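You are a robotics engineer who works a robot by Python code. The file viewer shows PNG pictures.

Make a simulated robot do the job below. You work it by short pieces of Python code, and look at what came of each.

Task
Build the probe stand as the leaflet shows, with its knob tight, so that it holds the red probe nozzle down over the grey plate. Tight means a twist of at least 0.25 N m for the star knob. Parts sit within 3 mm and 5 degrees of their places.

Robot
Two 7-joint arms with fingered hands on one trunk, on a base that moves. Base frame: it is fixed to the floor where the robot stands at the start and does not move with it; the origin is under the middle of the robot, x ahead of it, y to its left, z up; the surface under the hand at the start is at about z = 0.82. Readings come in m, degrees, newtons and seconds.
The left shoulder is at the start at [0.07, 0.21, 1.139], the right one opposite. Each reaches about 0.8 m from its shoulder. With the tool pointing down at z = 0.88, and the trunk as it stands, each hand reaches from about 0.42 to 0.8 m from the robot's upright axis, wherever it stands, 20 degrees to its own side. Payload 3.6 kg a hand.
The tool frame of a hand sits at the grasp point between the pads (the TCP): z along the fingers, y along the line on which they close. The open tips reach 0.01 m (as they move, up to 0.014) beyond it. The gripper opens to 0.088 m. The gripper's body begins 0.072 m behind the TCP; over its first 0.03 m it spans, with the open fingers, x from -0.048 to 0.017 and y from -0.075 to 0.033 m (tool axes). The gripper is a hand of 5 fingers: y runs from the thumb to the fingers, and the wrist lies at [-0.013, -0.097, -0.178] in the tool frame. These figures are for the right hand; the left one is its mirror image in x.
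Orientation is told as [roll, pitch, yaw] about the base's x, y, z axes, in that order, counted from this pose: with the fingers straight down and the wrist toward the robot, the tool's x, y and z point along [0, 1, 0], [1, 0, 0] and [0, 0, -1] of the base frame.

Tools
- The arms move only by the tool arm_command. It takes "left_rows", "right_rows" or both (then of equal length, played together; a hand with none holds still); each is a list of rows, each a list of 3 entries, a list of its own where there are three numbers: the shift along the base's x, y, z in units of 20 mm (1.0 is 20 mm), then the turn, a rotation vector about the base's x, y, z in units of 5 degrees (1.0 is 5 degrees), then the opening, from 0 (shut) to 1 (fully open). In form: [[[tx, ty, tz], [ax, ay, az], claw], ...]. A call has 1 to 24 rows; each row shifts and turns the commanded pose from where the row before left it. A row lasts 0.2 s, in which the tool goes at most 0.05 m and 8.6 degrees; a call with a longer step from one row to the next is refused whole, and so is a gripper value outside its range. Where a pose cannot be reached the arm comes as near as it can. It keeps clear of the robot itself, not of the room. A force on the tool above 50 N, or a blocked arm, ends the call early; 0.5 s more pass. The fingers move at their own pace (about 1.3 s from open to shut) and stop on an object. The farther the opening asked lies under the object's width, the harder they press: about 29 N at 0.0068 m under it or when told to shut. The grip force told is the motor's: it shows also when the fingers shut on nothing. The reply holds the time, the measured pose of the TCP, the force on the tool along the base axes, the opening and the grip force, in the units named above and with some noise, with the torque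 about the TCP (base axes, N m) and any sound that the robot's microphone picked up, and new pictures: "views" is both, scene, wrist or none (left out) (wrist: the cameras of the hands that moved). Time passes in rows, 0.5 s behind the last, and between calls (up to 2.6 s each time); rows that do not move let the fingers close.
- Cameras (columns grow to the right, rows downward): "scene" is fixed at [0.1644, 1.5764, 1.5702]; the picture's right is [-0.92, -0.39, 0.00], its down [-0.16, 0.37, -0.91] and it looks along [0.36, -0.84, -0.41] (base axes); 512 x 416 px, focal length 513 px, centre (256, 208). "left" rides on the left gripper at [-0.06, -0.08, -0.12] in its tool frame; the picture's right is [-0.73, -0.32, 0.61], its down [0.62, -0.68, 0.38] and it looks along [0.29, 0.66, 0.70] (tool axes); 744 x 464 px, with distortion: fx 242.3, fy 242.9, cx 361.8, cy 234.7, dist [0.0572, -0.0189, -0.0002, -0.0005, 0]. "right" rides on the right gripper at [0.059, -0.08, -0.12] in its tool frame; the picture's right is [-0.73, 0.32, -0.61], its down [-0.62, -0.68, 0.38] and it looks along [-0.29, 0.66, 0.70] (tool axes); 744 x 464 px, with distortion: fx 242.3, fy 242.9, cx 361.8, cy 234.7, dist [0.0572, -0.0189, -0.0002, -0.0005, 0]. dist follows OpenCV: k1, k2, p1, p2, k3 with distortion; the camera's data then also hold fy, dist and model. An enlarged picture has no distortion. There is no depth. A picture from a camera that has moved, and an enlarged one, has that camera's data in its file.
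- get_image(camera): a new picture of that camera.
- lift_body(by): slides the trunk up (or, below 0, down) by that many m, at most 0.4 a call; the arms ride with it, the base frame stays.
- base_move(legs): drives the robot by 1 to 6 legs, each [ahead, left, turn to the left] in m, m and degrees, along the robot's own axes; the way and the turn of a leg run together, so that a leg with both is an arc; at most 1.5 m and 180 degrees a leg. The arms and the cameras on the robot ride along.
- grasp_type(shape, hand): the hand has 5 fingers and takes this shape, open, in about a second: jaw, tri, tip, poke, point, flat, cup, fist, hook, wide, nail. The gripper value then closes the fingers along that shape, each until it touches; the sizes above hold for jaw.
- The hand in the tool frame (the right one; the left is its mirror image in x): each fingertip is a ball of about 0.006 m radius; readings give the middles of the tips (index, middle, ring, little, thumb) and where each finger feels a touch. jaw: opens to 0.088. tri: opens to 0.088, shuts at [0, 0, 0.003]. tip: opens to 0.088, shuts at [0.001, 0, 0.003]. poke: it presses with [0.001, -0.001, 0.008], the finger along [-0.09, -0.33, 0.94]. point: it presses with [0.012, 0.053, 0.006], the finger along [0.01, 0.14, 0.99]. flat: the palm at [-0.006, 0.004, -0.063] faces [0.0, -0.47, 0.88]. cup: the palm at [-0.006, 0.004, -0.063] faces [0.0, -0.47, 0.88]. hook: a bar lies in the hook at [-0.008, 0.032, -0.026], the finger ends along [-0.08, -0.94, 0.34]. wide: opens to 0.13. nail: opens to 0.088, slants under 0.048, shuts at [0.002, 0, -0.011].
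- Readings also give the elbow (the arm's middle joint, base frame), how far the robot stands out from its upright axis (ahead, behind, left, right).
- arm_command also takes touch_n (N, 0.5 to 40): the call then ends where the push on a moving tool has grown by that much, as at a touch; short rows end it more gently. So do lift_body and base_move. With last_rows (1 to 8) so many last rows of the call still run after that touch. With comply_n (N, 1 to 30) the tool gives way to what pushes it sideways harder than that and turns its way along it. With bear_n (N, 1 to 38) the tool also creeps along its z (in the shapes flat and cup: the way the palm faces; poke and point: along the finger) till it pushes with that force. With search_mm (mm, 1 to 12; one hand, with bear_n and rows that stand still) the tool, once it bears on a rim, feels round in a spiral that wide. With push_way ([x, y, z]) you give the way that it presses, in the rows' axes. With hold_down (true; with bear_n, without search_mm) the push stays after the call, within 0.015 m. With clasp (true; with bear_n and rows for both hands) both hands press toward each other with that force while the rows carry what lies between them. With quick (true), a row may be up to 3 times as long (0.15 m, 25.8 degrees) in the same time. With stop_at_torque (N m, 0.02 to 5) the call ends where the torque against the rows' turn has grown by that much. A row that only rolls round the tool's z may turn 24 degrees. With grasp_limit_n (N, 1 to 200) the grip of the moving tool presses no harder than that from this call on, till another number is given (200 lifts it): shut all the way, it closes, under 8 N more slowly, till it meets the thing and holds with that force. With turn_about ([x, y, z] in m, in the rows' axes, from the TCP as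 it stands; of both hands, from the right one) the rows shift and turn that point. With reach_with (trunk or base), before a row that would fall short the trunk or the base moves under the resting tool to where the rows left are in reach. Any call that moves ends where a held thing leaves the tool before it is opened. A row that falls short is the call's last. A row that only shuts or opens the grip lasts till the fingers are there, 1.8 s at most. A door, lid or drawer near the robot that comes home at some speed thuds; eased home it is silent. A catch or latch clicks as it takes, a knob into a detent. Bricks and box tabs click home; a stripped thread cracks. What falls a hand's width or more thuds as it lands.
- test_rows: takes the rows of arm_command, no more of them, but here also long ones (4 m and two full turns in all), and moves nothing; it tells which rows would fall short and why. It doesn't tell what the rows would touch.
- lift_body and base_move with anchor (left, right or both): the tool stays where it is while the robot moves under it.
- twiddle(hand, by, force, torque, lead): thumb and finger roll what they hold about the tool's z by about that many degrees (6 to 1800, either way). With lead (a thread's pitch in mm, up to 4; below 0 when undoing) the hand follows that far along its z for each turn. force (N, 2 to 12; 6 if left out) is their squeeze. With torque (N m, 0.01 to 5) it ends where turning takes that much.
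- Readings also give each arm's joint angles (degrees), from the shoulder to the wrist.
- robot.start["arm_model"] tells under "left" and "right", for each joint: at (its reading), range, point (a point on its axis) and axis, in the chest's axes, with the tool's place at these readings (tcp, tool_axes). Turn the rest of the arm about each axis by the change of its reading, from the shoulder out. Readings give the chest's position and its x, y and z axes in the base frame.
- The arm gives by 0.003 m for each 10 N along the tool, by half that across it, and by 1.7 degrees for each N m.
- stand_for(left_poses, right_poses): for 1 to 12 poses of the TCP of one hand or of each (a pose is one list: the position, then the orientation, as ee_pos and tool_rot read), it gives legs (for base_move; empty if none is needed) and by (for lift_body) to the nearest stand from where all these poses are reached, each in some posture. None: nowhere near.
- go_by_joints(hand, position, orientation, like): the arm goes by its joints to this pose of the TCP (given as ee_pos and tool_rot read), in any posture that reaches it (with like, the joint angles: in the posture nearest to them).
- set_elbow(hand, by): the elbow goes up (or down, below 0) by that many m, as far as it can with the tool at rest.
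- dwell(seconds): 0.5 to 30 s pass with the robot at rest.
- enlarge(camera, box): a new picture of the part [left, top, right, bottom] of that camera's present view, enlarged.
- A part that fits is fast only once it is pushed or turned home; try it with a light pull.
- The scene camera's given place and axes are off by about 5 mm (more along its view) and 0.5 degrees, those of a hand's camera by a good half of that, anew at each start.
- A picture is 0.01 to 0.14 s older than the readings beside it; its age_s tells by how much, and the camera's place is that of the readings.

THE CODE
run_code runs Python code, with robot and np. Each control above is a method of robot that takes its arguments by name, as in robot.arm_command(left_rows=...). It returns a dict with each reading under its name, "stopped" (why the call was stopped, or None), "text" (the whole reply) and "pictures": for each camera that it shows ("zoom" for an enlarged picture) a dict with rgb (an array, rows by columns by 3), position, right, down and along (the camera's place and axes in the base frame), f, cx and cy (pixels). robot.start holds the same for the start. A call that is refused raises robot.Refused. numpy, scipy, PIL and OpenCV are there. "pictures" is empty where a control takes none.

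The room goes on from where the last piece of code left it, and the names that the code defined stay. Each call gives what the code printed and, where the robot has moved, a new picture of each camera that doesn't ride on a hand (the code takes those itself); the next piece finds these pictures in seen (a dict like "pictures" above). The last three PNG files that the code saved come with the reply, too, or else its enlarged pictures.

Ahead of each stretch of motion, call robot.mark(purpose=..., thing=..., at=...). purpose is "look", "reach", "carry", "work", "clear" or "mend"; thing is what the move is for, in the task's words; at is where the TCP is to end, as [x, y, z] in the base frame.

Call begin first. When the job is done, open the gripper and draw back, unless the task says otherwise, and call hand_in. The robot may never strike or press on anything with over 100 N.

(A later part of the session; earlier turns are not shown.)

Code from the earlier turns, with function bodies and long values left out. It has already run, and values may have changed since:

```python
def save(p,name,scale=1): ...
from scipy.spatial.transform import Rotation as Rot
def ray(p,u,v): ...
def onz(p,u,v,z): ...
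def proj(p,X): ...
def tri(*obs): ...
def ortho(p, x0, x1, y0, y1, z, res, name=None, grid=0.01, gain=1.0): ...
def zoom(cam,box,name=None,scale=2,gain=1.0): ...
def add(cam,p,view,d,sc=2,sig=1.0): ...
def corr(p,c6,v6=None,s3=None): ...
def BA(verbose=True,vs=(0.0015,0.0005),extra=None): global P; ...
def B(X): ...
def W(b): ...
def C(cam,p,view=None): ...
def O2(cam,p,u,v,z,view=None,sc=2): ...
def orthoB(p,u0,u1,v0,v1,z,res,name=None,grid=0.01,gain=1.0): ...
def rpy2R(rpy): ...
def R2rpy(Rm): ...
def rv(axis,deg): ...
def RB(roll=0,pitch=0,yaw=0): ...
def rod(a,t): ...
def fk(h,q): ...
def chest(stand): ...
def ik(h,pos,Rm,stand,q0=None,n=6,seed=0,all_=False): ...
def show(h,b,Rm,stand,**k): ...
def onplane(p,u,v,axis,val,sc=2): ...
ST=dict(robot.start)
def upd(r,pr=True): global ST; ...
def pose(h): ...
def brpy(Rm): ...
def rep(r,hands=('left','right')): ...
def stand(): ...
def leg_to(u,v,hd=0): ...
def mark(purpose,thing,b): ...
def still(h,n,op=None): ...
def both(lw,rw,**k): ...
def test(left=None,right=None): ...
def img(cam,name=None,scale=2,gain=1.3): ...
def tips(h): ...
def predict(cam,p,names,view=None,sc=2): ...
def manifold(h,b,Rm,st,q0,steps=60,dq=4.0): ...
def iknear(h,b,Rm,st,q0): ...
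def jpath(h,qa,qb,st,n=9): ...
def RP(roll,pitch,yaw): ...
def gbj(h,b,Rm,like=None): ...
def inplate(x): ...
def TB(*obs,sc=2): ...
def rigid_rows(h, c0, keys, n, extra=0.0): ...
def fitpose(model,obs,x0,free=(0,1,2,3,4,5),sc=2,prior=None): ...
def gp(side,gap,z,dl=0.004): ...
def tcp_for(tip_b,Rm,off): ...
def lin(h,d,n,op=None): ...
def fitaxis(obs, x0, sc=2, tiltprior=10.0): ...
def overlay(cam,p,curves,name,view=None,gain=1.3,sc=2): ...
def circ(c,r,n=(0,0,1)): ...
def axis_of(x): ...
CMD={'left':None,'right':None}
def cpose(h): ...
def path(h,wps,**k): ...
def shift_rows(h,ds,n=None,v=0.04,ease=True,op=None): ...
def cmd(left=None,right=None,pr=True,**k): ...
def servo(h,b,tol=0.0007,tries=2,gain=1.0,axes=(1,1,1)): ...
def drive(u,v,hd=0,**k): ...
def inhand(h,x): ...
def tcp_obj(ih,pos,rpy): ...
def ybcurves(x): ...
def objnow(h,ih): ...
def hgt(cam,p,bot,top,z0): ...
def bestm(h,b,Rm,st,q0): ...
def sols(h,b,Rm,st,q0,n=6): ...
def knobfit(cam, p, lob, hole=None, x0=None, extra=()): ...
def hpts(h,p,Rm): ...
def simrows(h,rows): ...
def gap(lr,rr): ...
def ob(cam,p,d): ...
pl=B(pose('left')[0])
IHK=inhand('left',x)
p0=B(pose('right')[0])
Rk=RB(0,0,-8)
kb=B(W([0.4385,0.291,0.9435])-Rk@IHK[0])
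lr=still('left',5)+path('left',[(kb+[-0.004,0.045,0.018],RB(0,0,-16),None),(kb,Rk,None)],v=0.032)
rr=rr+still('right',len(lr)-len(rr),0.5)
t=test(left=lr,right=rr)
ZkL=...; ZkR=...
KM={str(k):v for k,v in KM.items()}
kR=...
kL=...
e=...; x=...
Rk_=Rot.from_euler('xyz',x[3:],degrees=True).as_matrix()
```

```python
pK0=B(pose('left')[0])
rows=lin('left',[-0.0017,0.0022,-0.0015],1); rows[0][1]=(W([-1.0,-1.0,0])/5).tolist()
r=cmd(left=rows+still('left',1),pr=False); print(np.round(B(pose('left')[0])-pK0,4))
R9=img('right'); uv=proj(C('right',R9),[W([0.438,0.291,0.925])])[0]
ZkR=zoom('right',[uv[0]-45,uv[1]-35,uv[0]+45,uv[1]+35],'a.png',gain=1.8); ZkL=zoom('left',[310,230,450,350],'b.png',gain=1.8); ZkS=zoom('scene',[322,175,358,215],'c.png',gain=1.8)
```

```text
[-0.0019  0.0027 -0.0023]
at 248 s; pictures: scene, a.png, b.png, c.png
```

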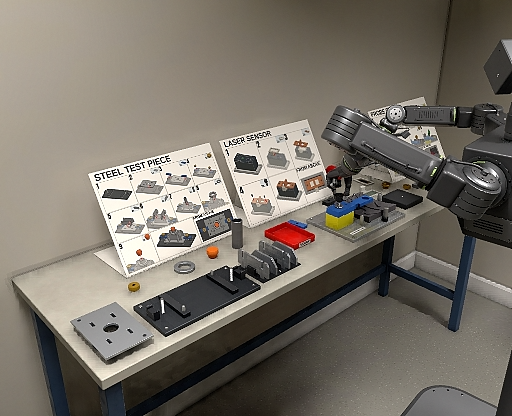

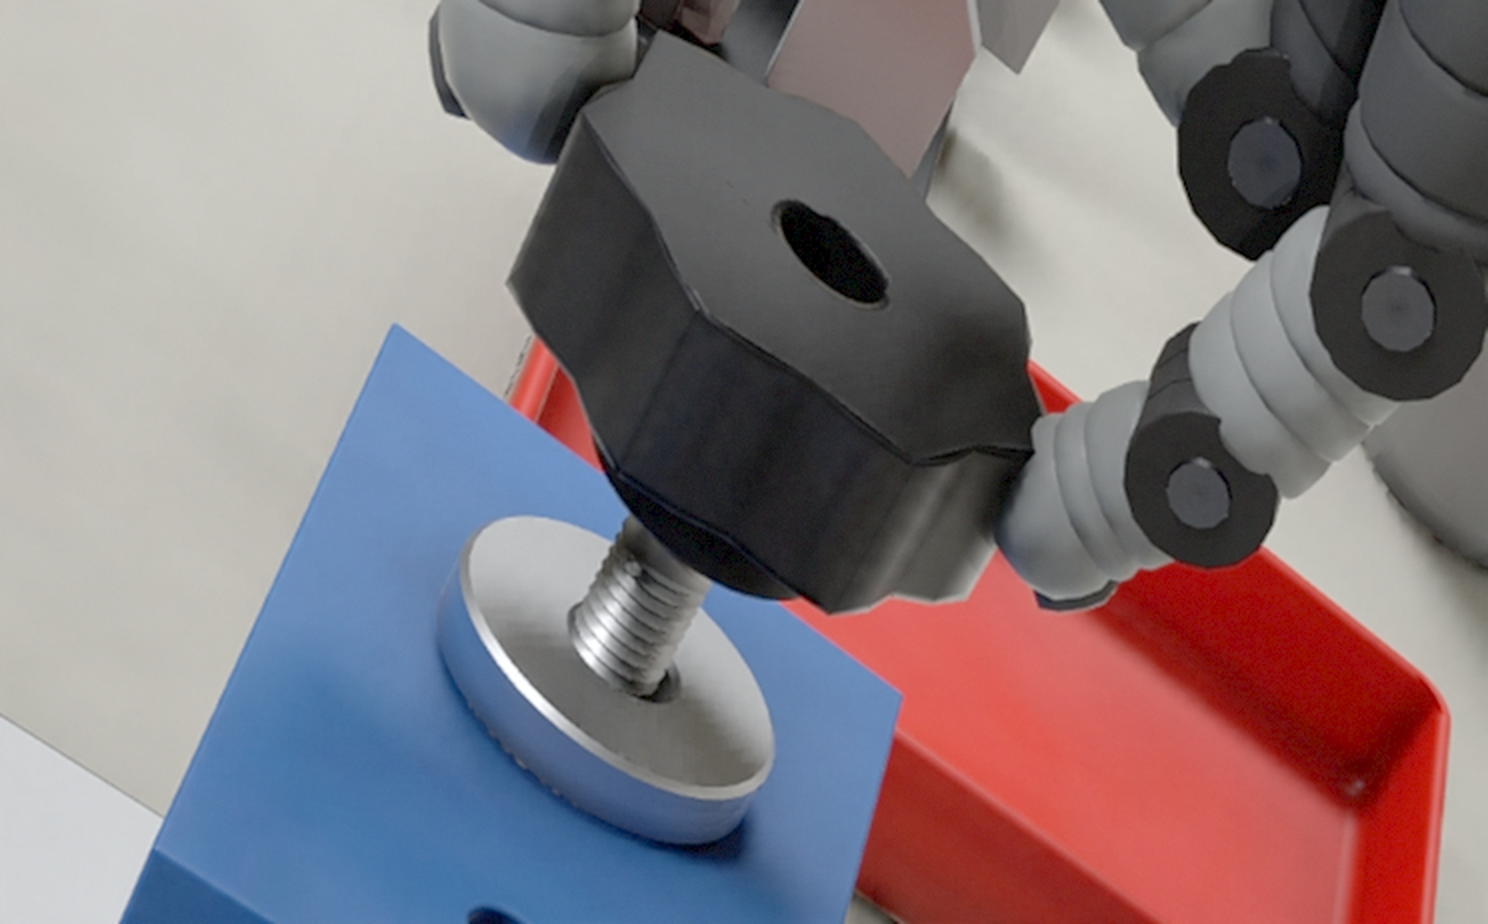

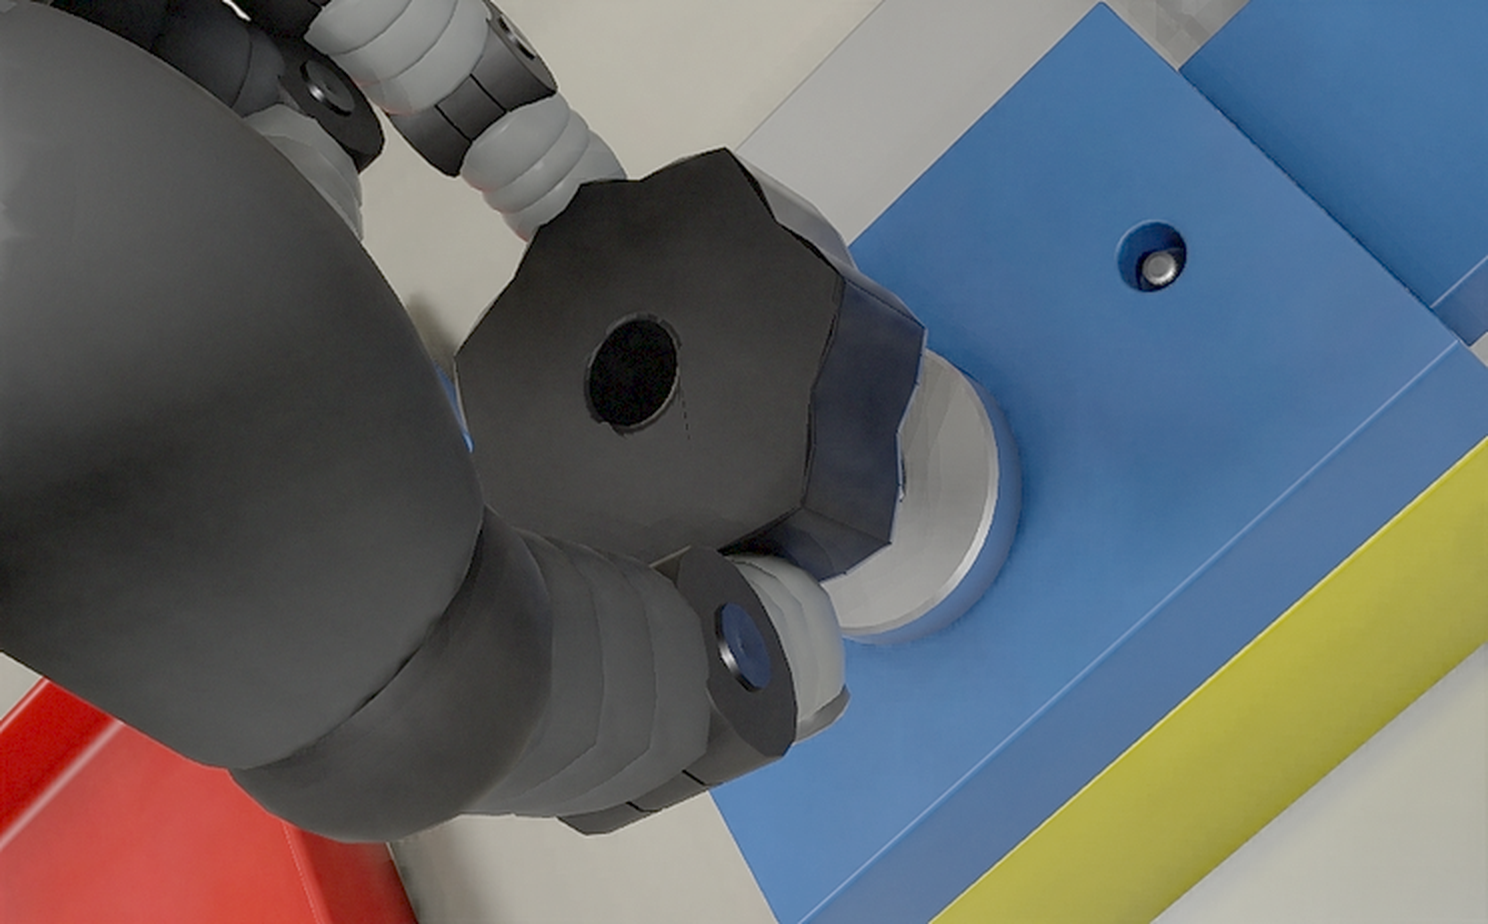

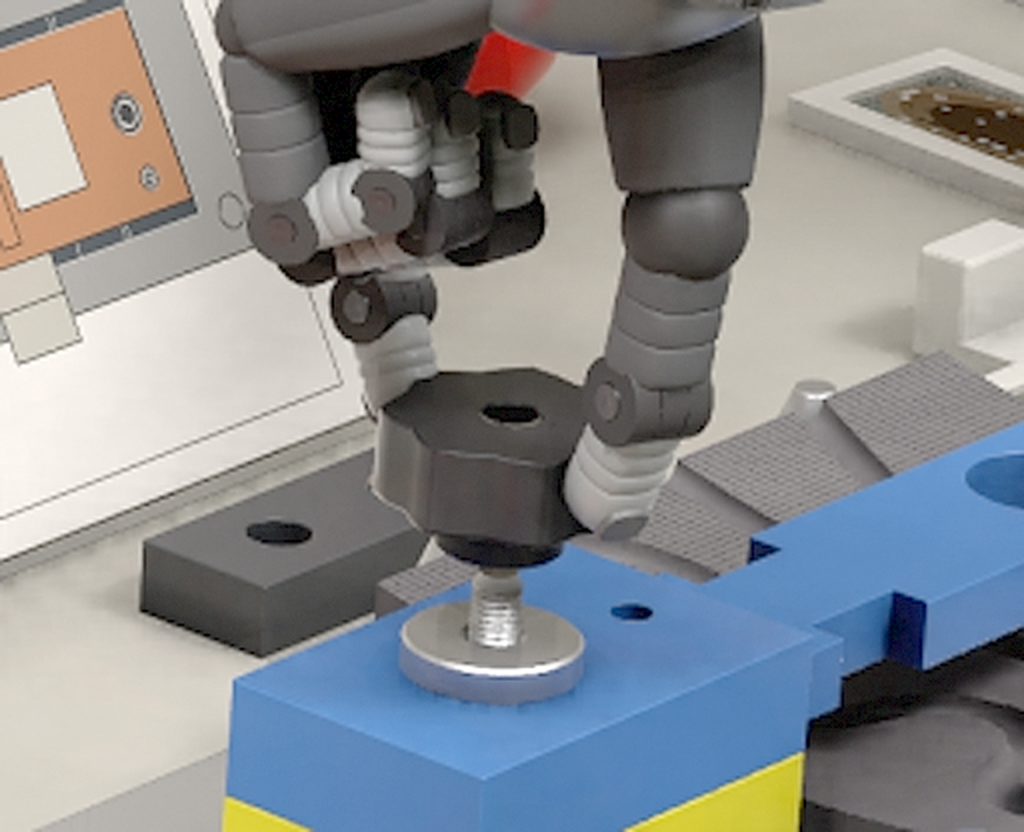

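```python
kR=ob('right',ZkR,{'c':(830,254),'1':(914,463),'2':(703,314),'3':(583,111),'4':(660,31),'5':(857,122),'6':(1022,304),'b1':(830,613),'b2':(615,470),'b3':(507,281)})
kL=ob('left',ZkL,{'c':(633,373),'0':(581,184),'1':(725,149),'2':(842,279),'3':(803,508),'6':(455,358),'b2':(926,331),'b3':(891,545)})
for n,o in(('R',kR),('L',kL),('both',kR+kL)):
    x,e=fitpose(KM,o,[0.44,0.29,0.943,0,0,-10]); Rk_=Rot.from_euler('xyz',x[3:],degrees=True).as_matrix(); print(n,np.round(x,4),e.max(),'bottom',np.round(x[:3]+Rk_@[0,0,-0.022],4))
print('R stud foot',O2('right',ZkR,622,648,0.9025),O2('right',ZkR,622,648,0.9035))
print('L dowel',O2('left',ZkL,1158,267,0.8955),'FL',O2('left',ZkL,1102,2,0.8973),'FR',O2('left',ZkL,1460,343,0.8973))
xr,_=fitpose(KM,kR,[0.44,0.29,0.943,0,0,-10]); sf=O2('right',ZkR,622,648,0.9030)
cv=[(circ([sf[0],sf[1],z],0.004),(0,255,0)) for z in(0.903,0.915,0.9385)]+[(circ(xr[:3]+[0,0,-0.022],0.0098),(255,0,0)),(circ(xr[:3]+[0,0,-0.022],0.004),(255,0,0))]
overlay('right',ZkR,cv,'a.png',gain=2.2)
```

```text
R [ 0.4368  0.2953  0.9399  0.9116 -0.1658 -8.8678] 0.3 bottom [0.4369 0.2956 0.9179]
L [  0.4377   0.2911   0.9418  -0.1138  -0.0144 -10.0213] 1.3 bottom [0.4377 0.2911 0.9198]
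both [ 0.4367  0.2908  0.9423  0.1973 -0.3699 -9.3452] 1.4 bottom [0.4369 0.2909 0.9203]
R stud foot [0.4366 0.296  0.9025] [0.4365 0.2943 0.9035]
L dowel [0.438  0.2576 0.8955] FL [0.4633 0.2431 0.8973] FR [0.4126 0.2433 0.8973]
at 248 s; pictures: a.png
```

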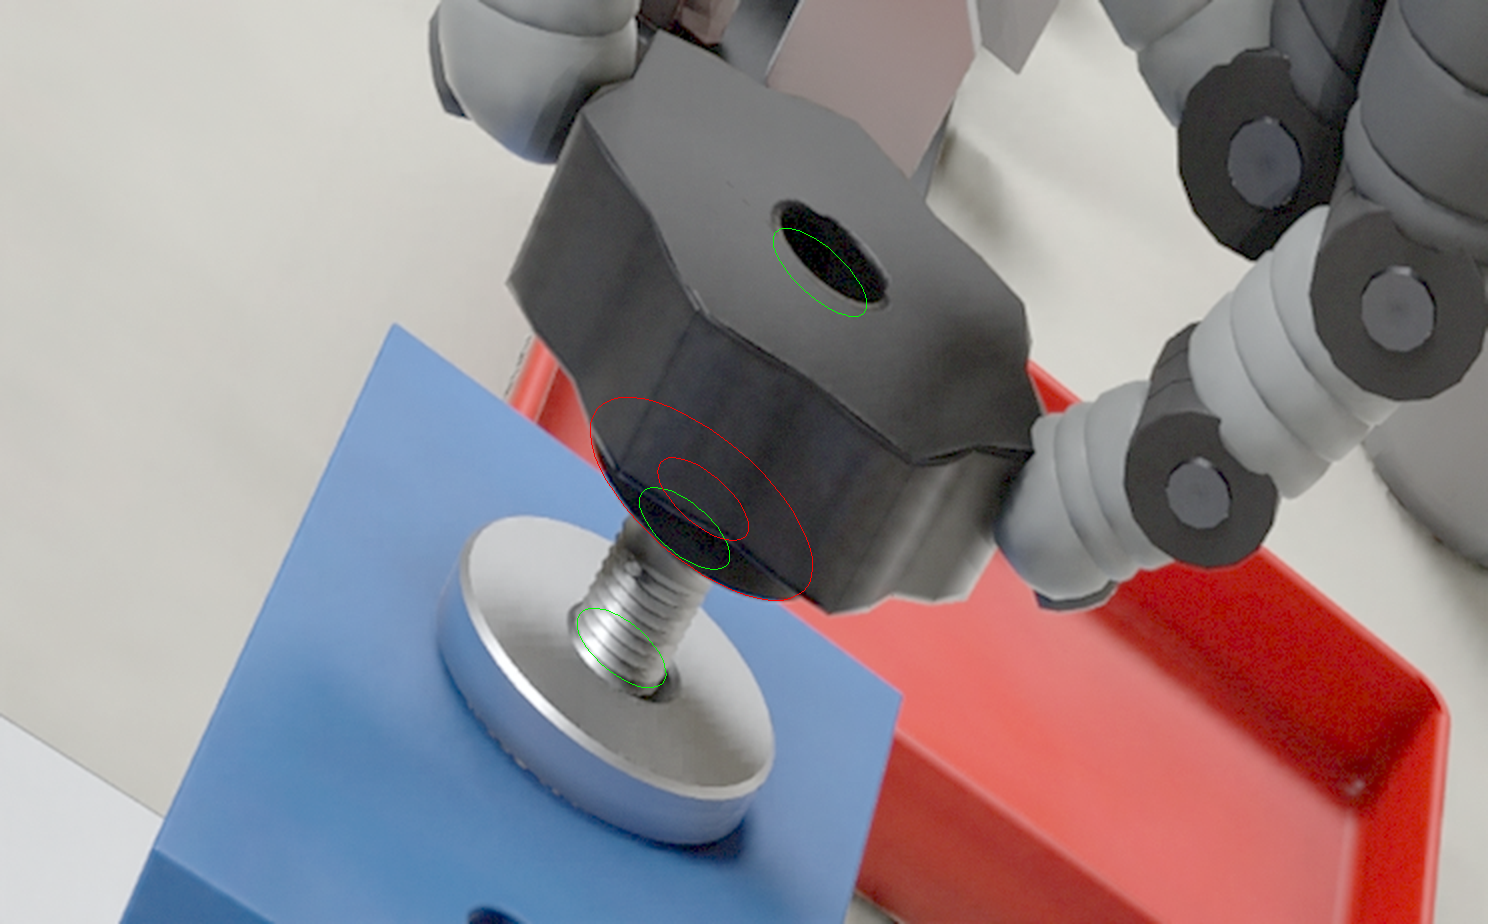

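```python
pK0=B(pose('left')[0])
r=cmd(left=lin('left',[0,0.0003,-0.012],8),touch_n=2.5); print(np.round(B(pose('left')[0])-pK0,4))
def kpics():
    global ZkR,ZkS
    R9=img('right'); uv=proj(C('right',R9),[W([0.438,0.291,0.92])])[0]
    ZkR=zoom('right',[uv[0]-45,uv[1]-35,uv[0]+45,uv[1]+35],'a.png',gain=2.0); ZkS=zoom('scene',[322,175,358,215],'c.png',gain=1.8)
kpics()
```

```text
t 249.8 stopped: stopped in row 8 (left hand): the force on the tool changed by as much as was asked; the commanded pose now lies on the row's line, as far along as the tool got
  left [0.4382 0.2925 0.9292] [-0.5 -1.  -8.2] F [ 0.7 -1.4  0.2] T [-0.    0.01  0.  ] op 0.0333 gf 9.5 q [ 112.   18. -122.  105.   61.  -51.   88.]
   left_touch [[0.0002, 0.0179, 0.0028], None, None, None, [0.0004, -0.0207, 0.0019]]
   left joints allow a turn about the tool's z of [30.0, -90.0]
[-0.0018  0.001  -0.0078]
at 250 s; pictures: scene, a.png, c.png
```

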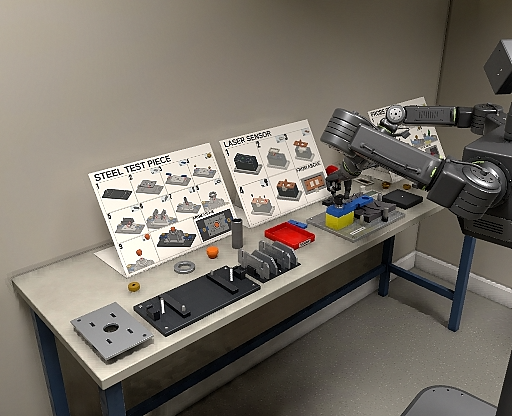

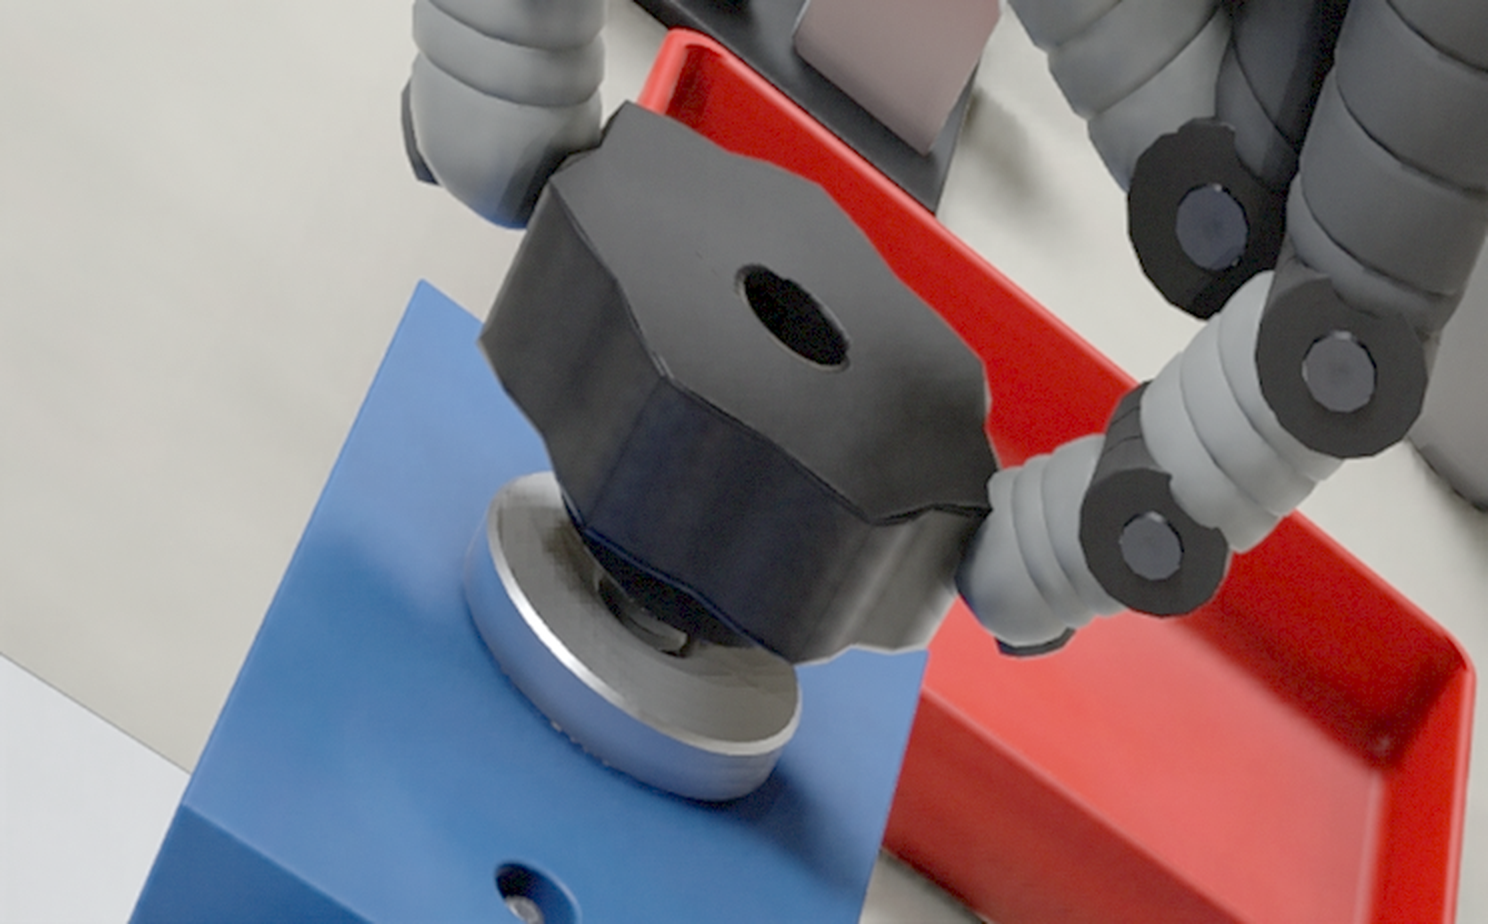

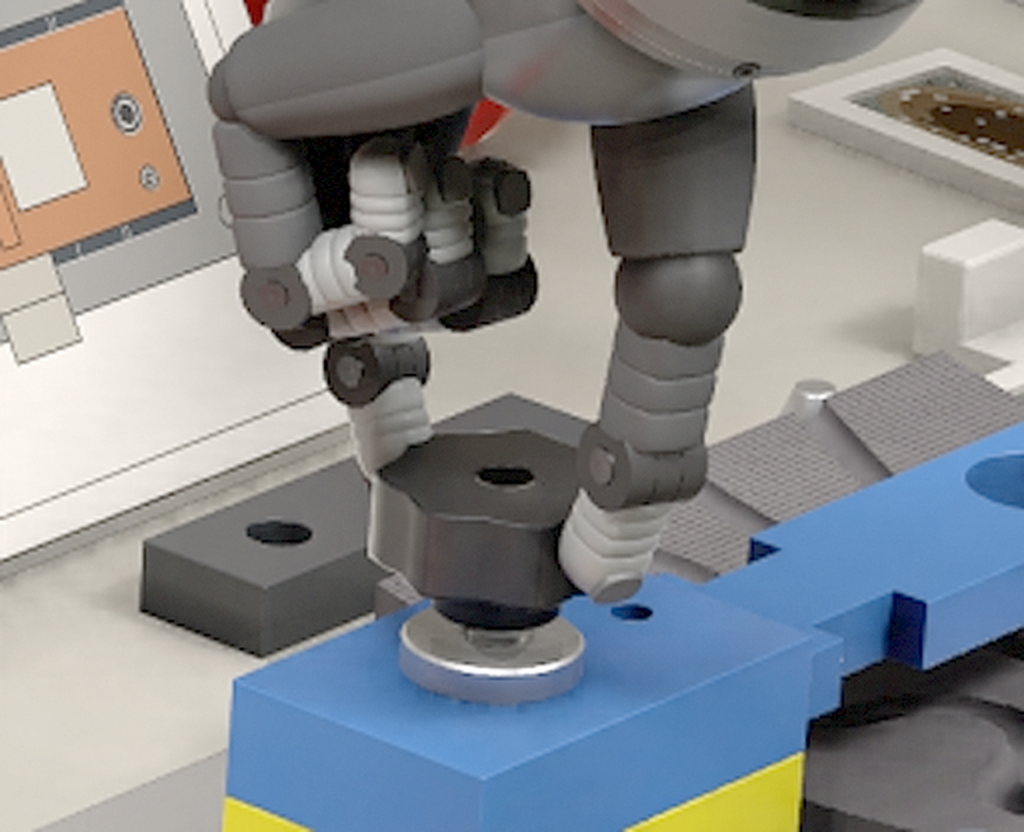

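```python
pK0=B(pose('left')[0])
mark('work','star knob',pK0-[0,0,0.007])
r=robot.twiddle(hand='left',by=540,lead=1.25,force=6); upd(r); CMD['left']=None
print([ (k,v) for k,v in r.items() if k not in ('pictures','text') and not k.startswith(('left_','right_','chest'))])
print(np.round(B(pose('left')[0])-pK0,4)); kpics()
```

```text
t 285.9 stopped: None
  left [0.4392 0.2926 0.9262] [-0.5 -1.1 -8.2] F [ 0.1 -0.7 -0.1] T [0.01 0.02 0.  ] op 0.0418 gf 0.0 q [ 112.   18. -122.  105.   61.  -51.   88.]
  right [0.4954 0.0587 0.9548] [ 0.4 -0.3 70.2] F [ 0.3 -0.4 -0.1] T [0.03 0.01 0.  ] op 0.0442 gf 0.1 q [ 92.  56. -94.  85. 116. -59. -43.]
   fingers rolled 538.0
   strokes 18
[('stopped', None), ('clock', 285.9), ('trunk travel left (down, up)', [-0.675, 0.265]), ('robot x, y, heading', [0.0114, 0.2614, -17.8]), ('stands out', [0.623, 0.267, 0.346, 0.516]), ('fingers rolled', 538.0), ('strokes', 18)]
[ 0.0009  0.0001 -0.003 ]
at 286 s; pictures: scene, a.png, c.png
```

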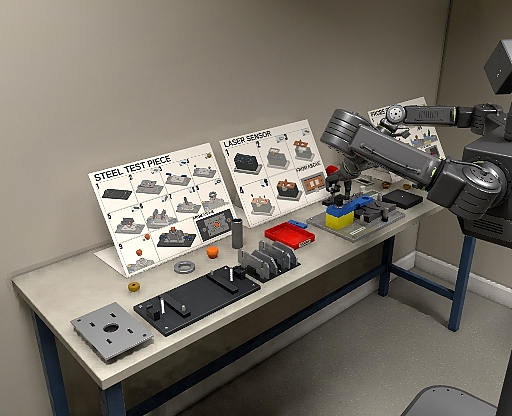

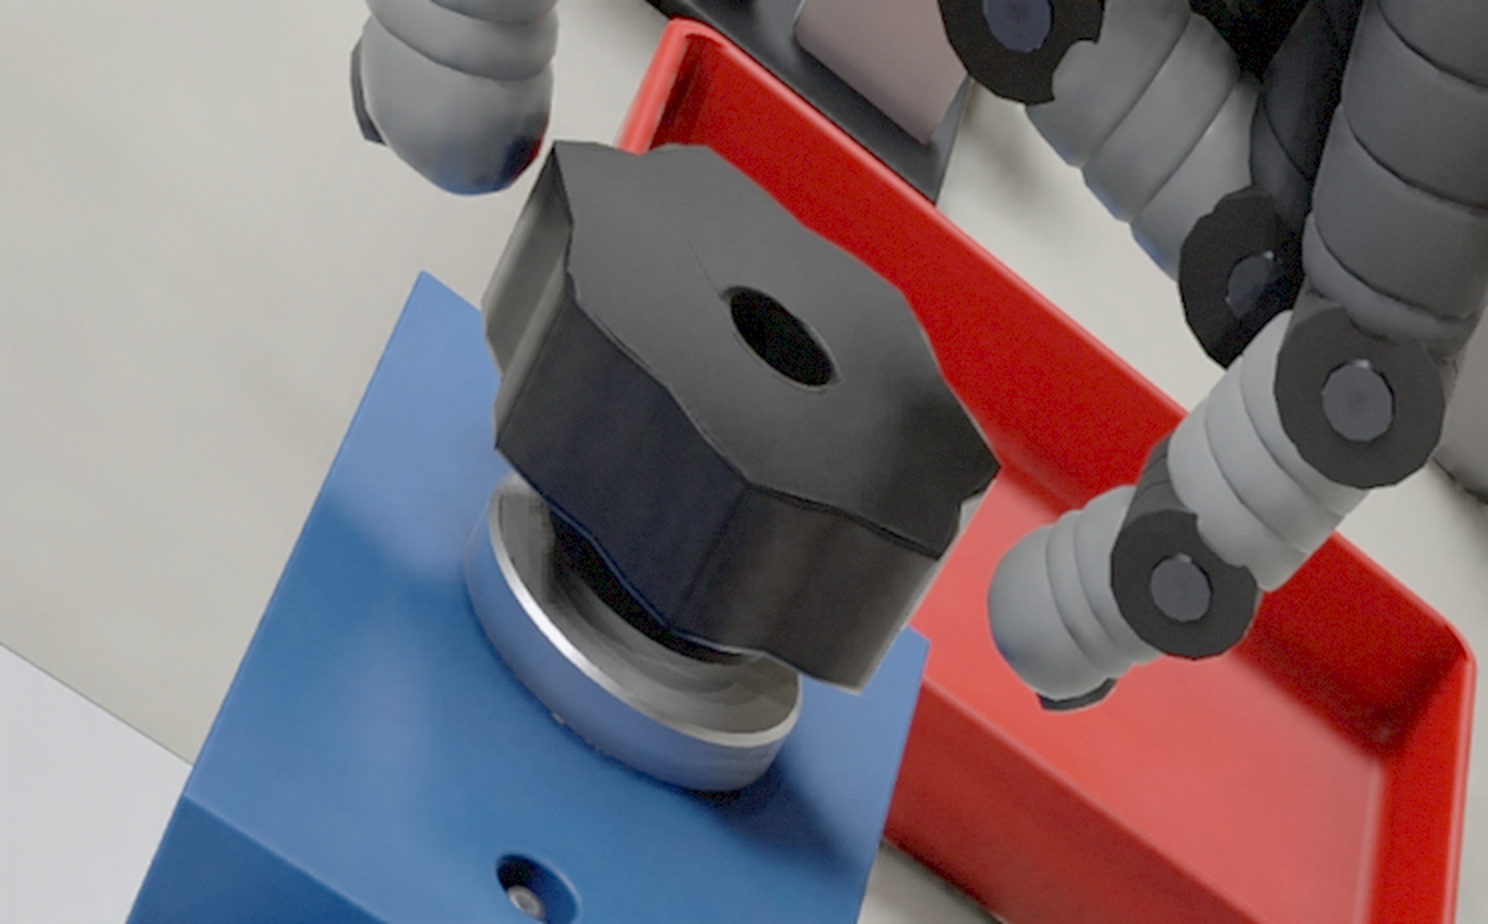

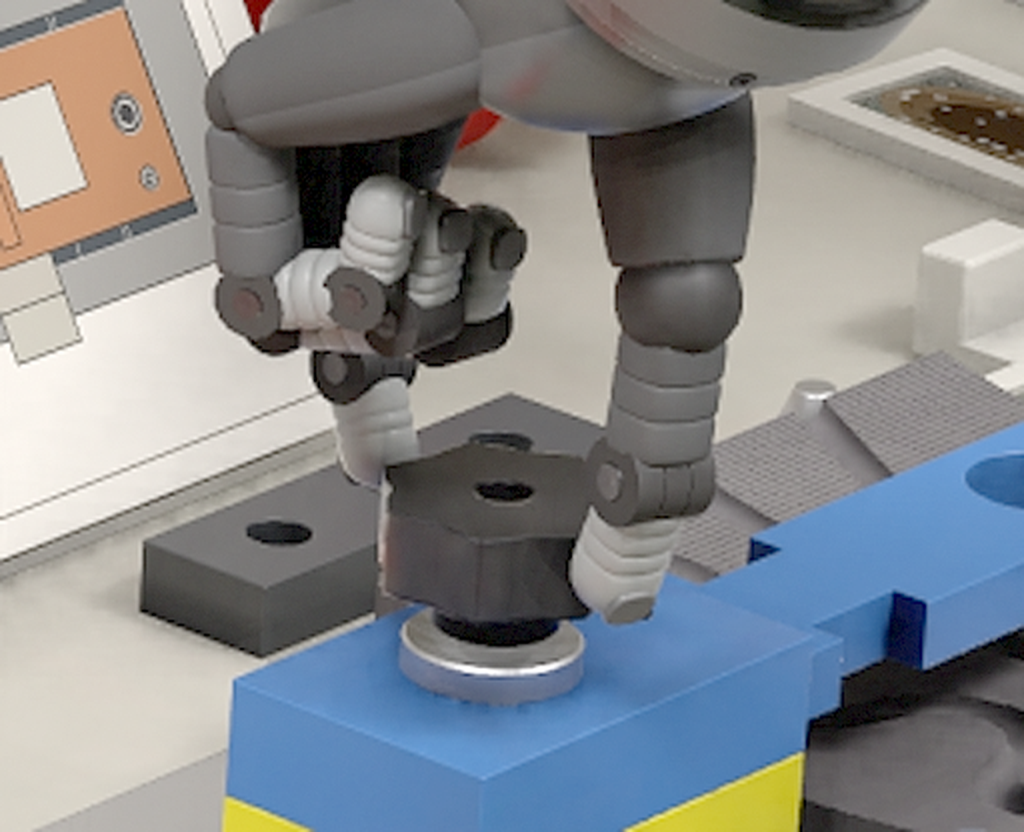

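```python
print('top z by scene', [round(float(onplane(C('scene',ZkS),u/2,v/2,W([0,1,0]),0.2915)[2]),4) if False else None for u,v in []])
def zk(v,u=503):
    o,d=ray(C('scene',ZkS),u/2,v/2); o=B(o);d=B(d); t=((np.array([0.4362,0.2926])-o[:2])@d[:2])/(d[:2]@d[:2]); return round(float((o+t*d)[2]),4)
print('knob top before/after, washer top', zk(475),zk(491),zk(637,493))
pK0=B(pose('left')[0])
r=robot.twiddle(hand='left',by=1500,lead=1.25,force=6,torque=0.4); upd(r); CMD['left']=None
print([ (k,v) for k,v in r.items() if k not in ('pictures','text') and not k.startswith(('left_','right_','chest'))])
print(np.round(B(pose('left')[0])-pK0,4)); kpics()
```

```text
top z by scene []
knob top before/after, washer top 0.9325 0.9298 0.9054
t 361.2 stopped: None
  left [0.4354 0.2851 0.9236] [ -0.7  -1.1 -17.4] F [-0.1 -0.   1.3] T [-0.01  0.01 -0.03] op 0.0458 gf 0.0 q [  98.   24. -106.  105.   56.  -57.   71.]
  right [0.4954 0.0587 0.9547] [ 0.4 -0.3 70.2] F [0.1 0.1 0.2] T [ 0.01 -0.02  0.02] op 0.0442 gf 0.1 q [ 92.  56. -94.  85. 116. -58. -43.]
   left_mean force [-1.79, -2.25, -0.18]
   right_mean force [0.07, 0.03, 0.17]
   fingers rolled 770.0
   strokes 22
[('stopped', None), ('clock', 361.2), ('trunk travel left (down, up)', [-0.675, 0.265]), ('robot x, y, heading', [0.0114, 0.2614, -17.8]), ('stands out', [0.623, 0.267, 0.375, 0.516]), ('fingers rolled', 770.0), ('strokes', 22)]
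[-0.0037 -0.0075 -0.0026]
at 361 s; pictures: scene, a.png, c.png
```

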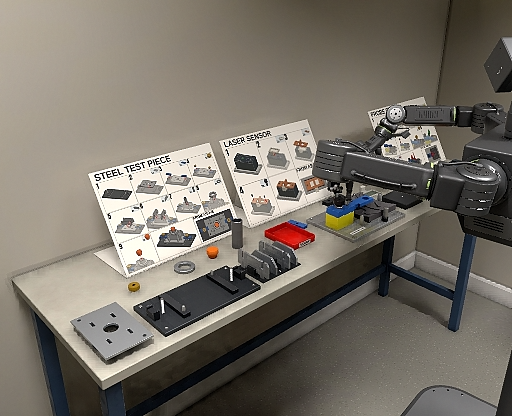

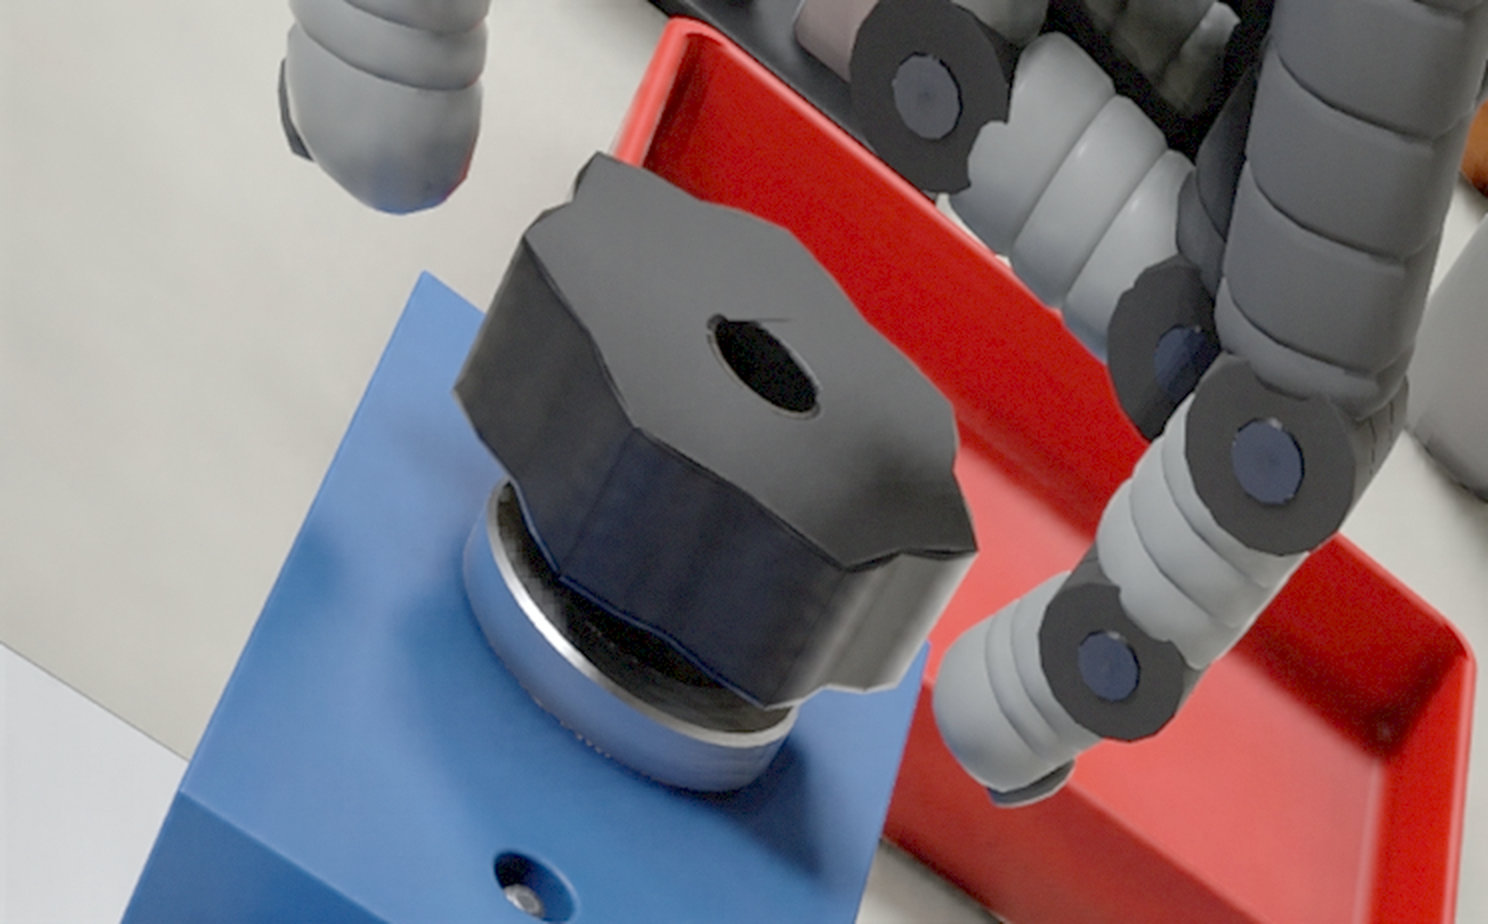

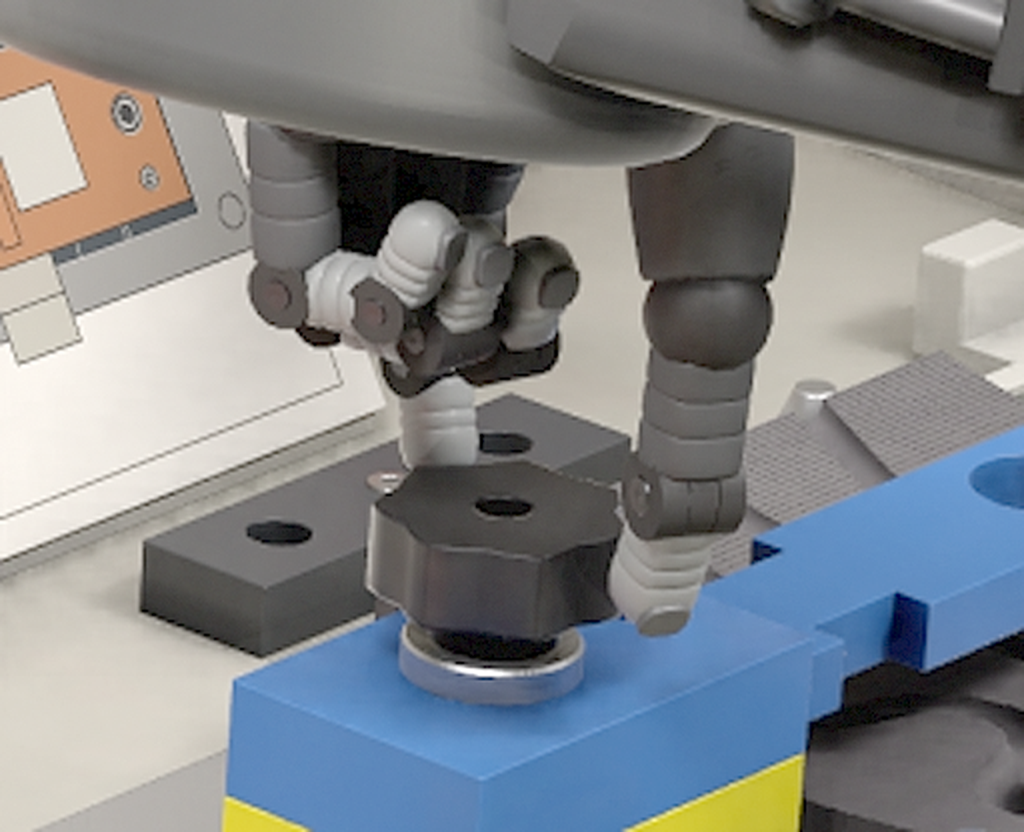

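```python
print(r['text'][-900:]); print(r['text'][:200]); print(zk(507))
ZkL=zoom('left',[310,230,450,350],'b.png',gain=1.8)
```

```text
ft_joint angles: [97.5, 24.4, -106.5, 104.6, 56.4, -56.6, 71.0]
left_elbow: [0.4473, 0.4429, 1.1727]
right_ee_pos: [0.4758, -0.1499, 0.9547]
right_tool_rot: [0.4, -0.3, 46.0]
right_force: [0.1, 0.1, 0.2]
right_mean force: [0.07, 0.03, 0.17]
right_torque: [0.0, -0.02, 0.02]
right_opening: 0.0442
right_grasp_force: 0.1
right_shape: nail
right_fingertips: [[0.0011, 0.0285, -0.0104], [-0.0069, -0.0029, -0.0393], [-0.0214, -0.0053, -0.0462], [-0.0313, -0.0067, -0.0526], [0.0008, -0.0289, -0.0108]]
right_joint angles: [91.6, 56.5, -93.9, 85.1, 115.7, -58.2, -42.9]
right_elbow: [0.1249, -0.2522, 1.1475]
trunk travel left (down, up): [-0.675, 0.265]
robot x, y, heading: [0.0114, 0.2614, -17.8]
stands out: [0.623, 0.267, 0.375, 0.516]
chest position: [0.0144, 0.2555, 1.1437]
chest axes: [[0.9515, -0.3077, -0.0032], [0.3077, 0.9515, 0.001], [0.0028, -0.0019, 1.0]]
fingers rolled: 770.0
strokes: 22
clock: 361.2
left_ee_pos: [0.5141, 0.0811, 0.9236]
left_tool_rot: [-0.7, -1.1, -41.7]
left_force: [-0.1, 0.0, 1.3]
left_mean force: [-1.79, -2.25, -0.18]
left_torque: [-0.01, 0.01, -0.03]
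left_opening
0.9272
at 361 s; pictures: b.png
```

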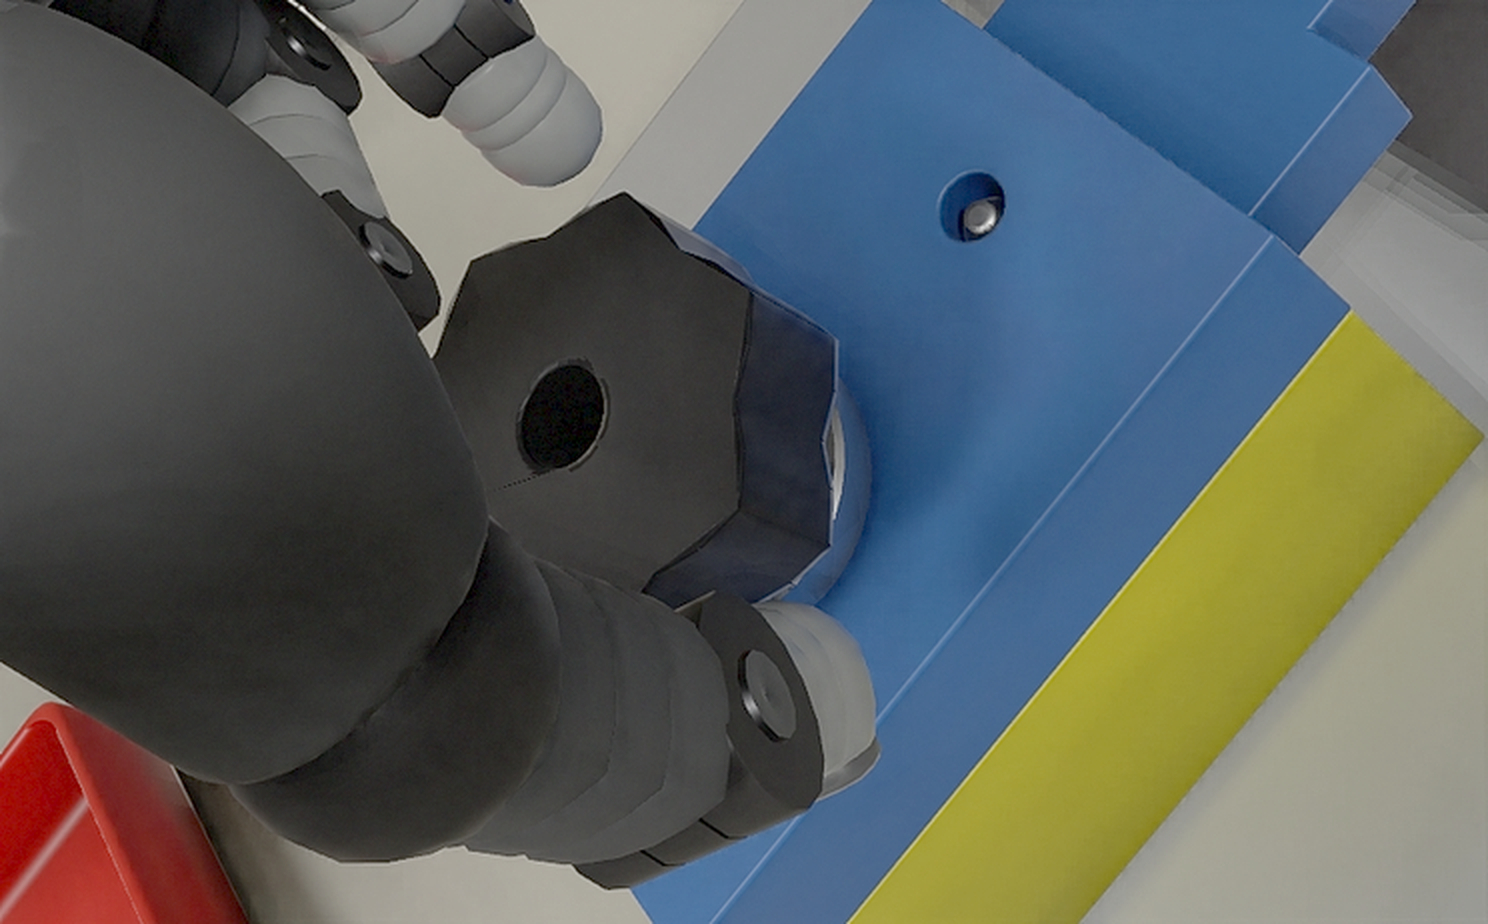

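```python
kL=ob('left',ZkL,{'c':(563,415),'0':(471,262),'1':(626,193),'2':(752,292),'3':(740,511),'4':(645,590),'b2':(838,341),'b3':(831,546)})
x,e=fitpose(KM,kL,[0.438,0.29,0.927,0,0,-10],free=(0,1,2,5)); print(np.round(x,4),e)
x2,e=fitpose(KM,kL,[0.438,0.29,0.9262,0,0,-10],free=(0,1,5)); print(np.round(x2,4),e)
print('dowel',O2('left',ZkL,980,216,0.8955),'FR',O2('left',ZkL,1272,233,0.8973),'FRb',O2('left',ZkL,1350,310,0.878),'Cb',O2('left',ZkL,1483,437,0.835))
print(np.round(B(pose('left')[0]),4),brpy(pose('left')[1]),ST['left_fingertips'])
```

```text
[ 0.4413  0.2917  0.9193  0.      0.     -6.4847] [1.2 1.4 0.5 0.6 1.8 5.1 0.7 1.6]
[ 0.436   0.2902  0.9262  0.      0.     -6.1938] [0.6 0.2 0.5 1.1 1.5 5.9 1.1 1.4]
dowel [0.4368 0.2565 0.8955] FR [0.4119 0.2424 0.8973] FRb [0.4113 0.2427 0.878 ] Cb [0.4109 0.243  0.835 ]
[0.4354 0.2851 0.9236] [ -0.7   -1.1  -17.45] [[0.0005, 0.0293, 0.0027], [0.0066, -0.0026, -0.0399], [0.0205, -0.0057, -0.0465], [0.0308, -0.0067, -0.0521], [0.0002, -0.0297, 0.0016]]
at 361 s; pictures: none, as the robot has not moved
```

```python
KA=np.array([0.4366,0.2908,0.9226]); d=KA-B(pose('left')[0])
rows=lin('left',d,2,0.56); 
for r_ in rows: r_[1]=(W([0.35,0.55,0])/5).tolist()
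cmd(left=rows,pr=False)
r=cmd(left=still('left',1,0.0)+still('left',2,0.0),grasp_limit_n=24)
print(ST['left_fingertips'])
ZkL=zoom('left',[310,230,450,350],'b.png',gain=1.8)
```

```text
t 363.8 stopped: None
  left [0.4355 0.2862 0.9216] [ -0.4   0.2 -18. ] F [-2.3 -7.2 -0.3] T [-0.03  0.03 -0.26] op 0.0287 gf 24.2 q [  98.   25. -107.  104.   58.  -56.   69.]
   left_mean force [-1.33, -1.54, 0.1]
   left_touch [[-0.0029, 0.0181, 0.0031], None, None, None, [0.0017, -0.0187, 0.0021]]
   right_mean force [-0.01, 0.0, -0.07]
   left joints allow a turn about the tool's z of [110.0, -100.0]
   lag mm left [-1.1 -4.6 -1. ]
[[-0.0043, 0.02, 0.0036], [0.0078, -0.0028, -0.0465], [0.0209, -0.0056, -0.0509], [0.0308, -0.0068, -0.0573], [0.0022, -0.0221, 0.0022]]
at 364 s; pictures: scene, b.png
```

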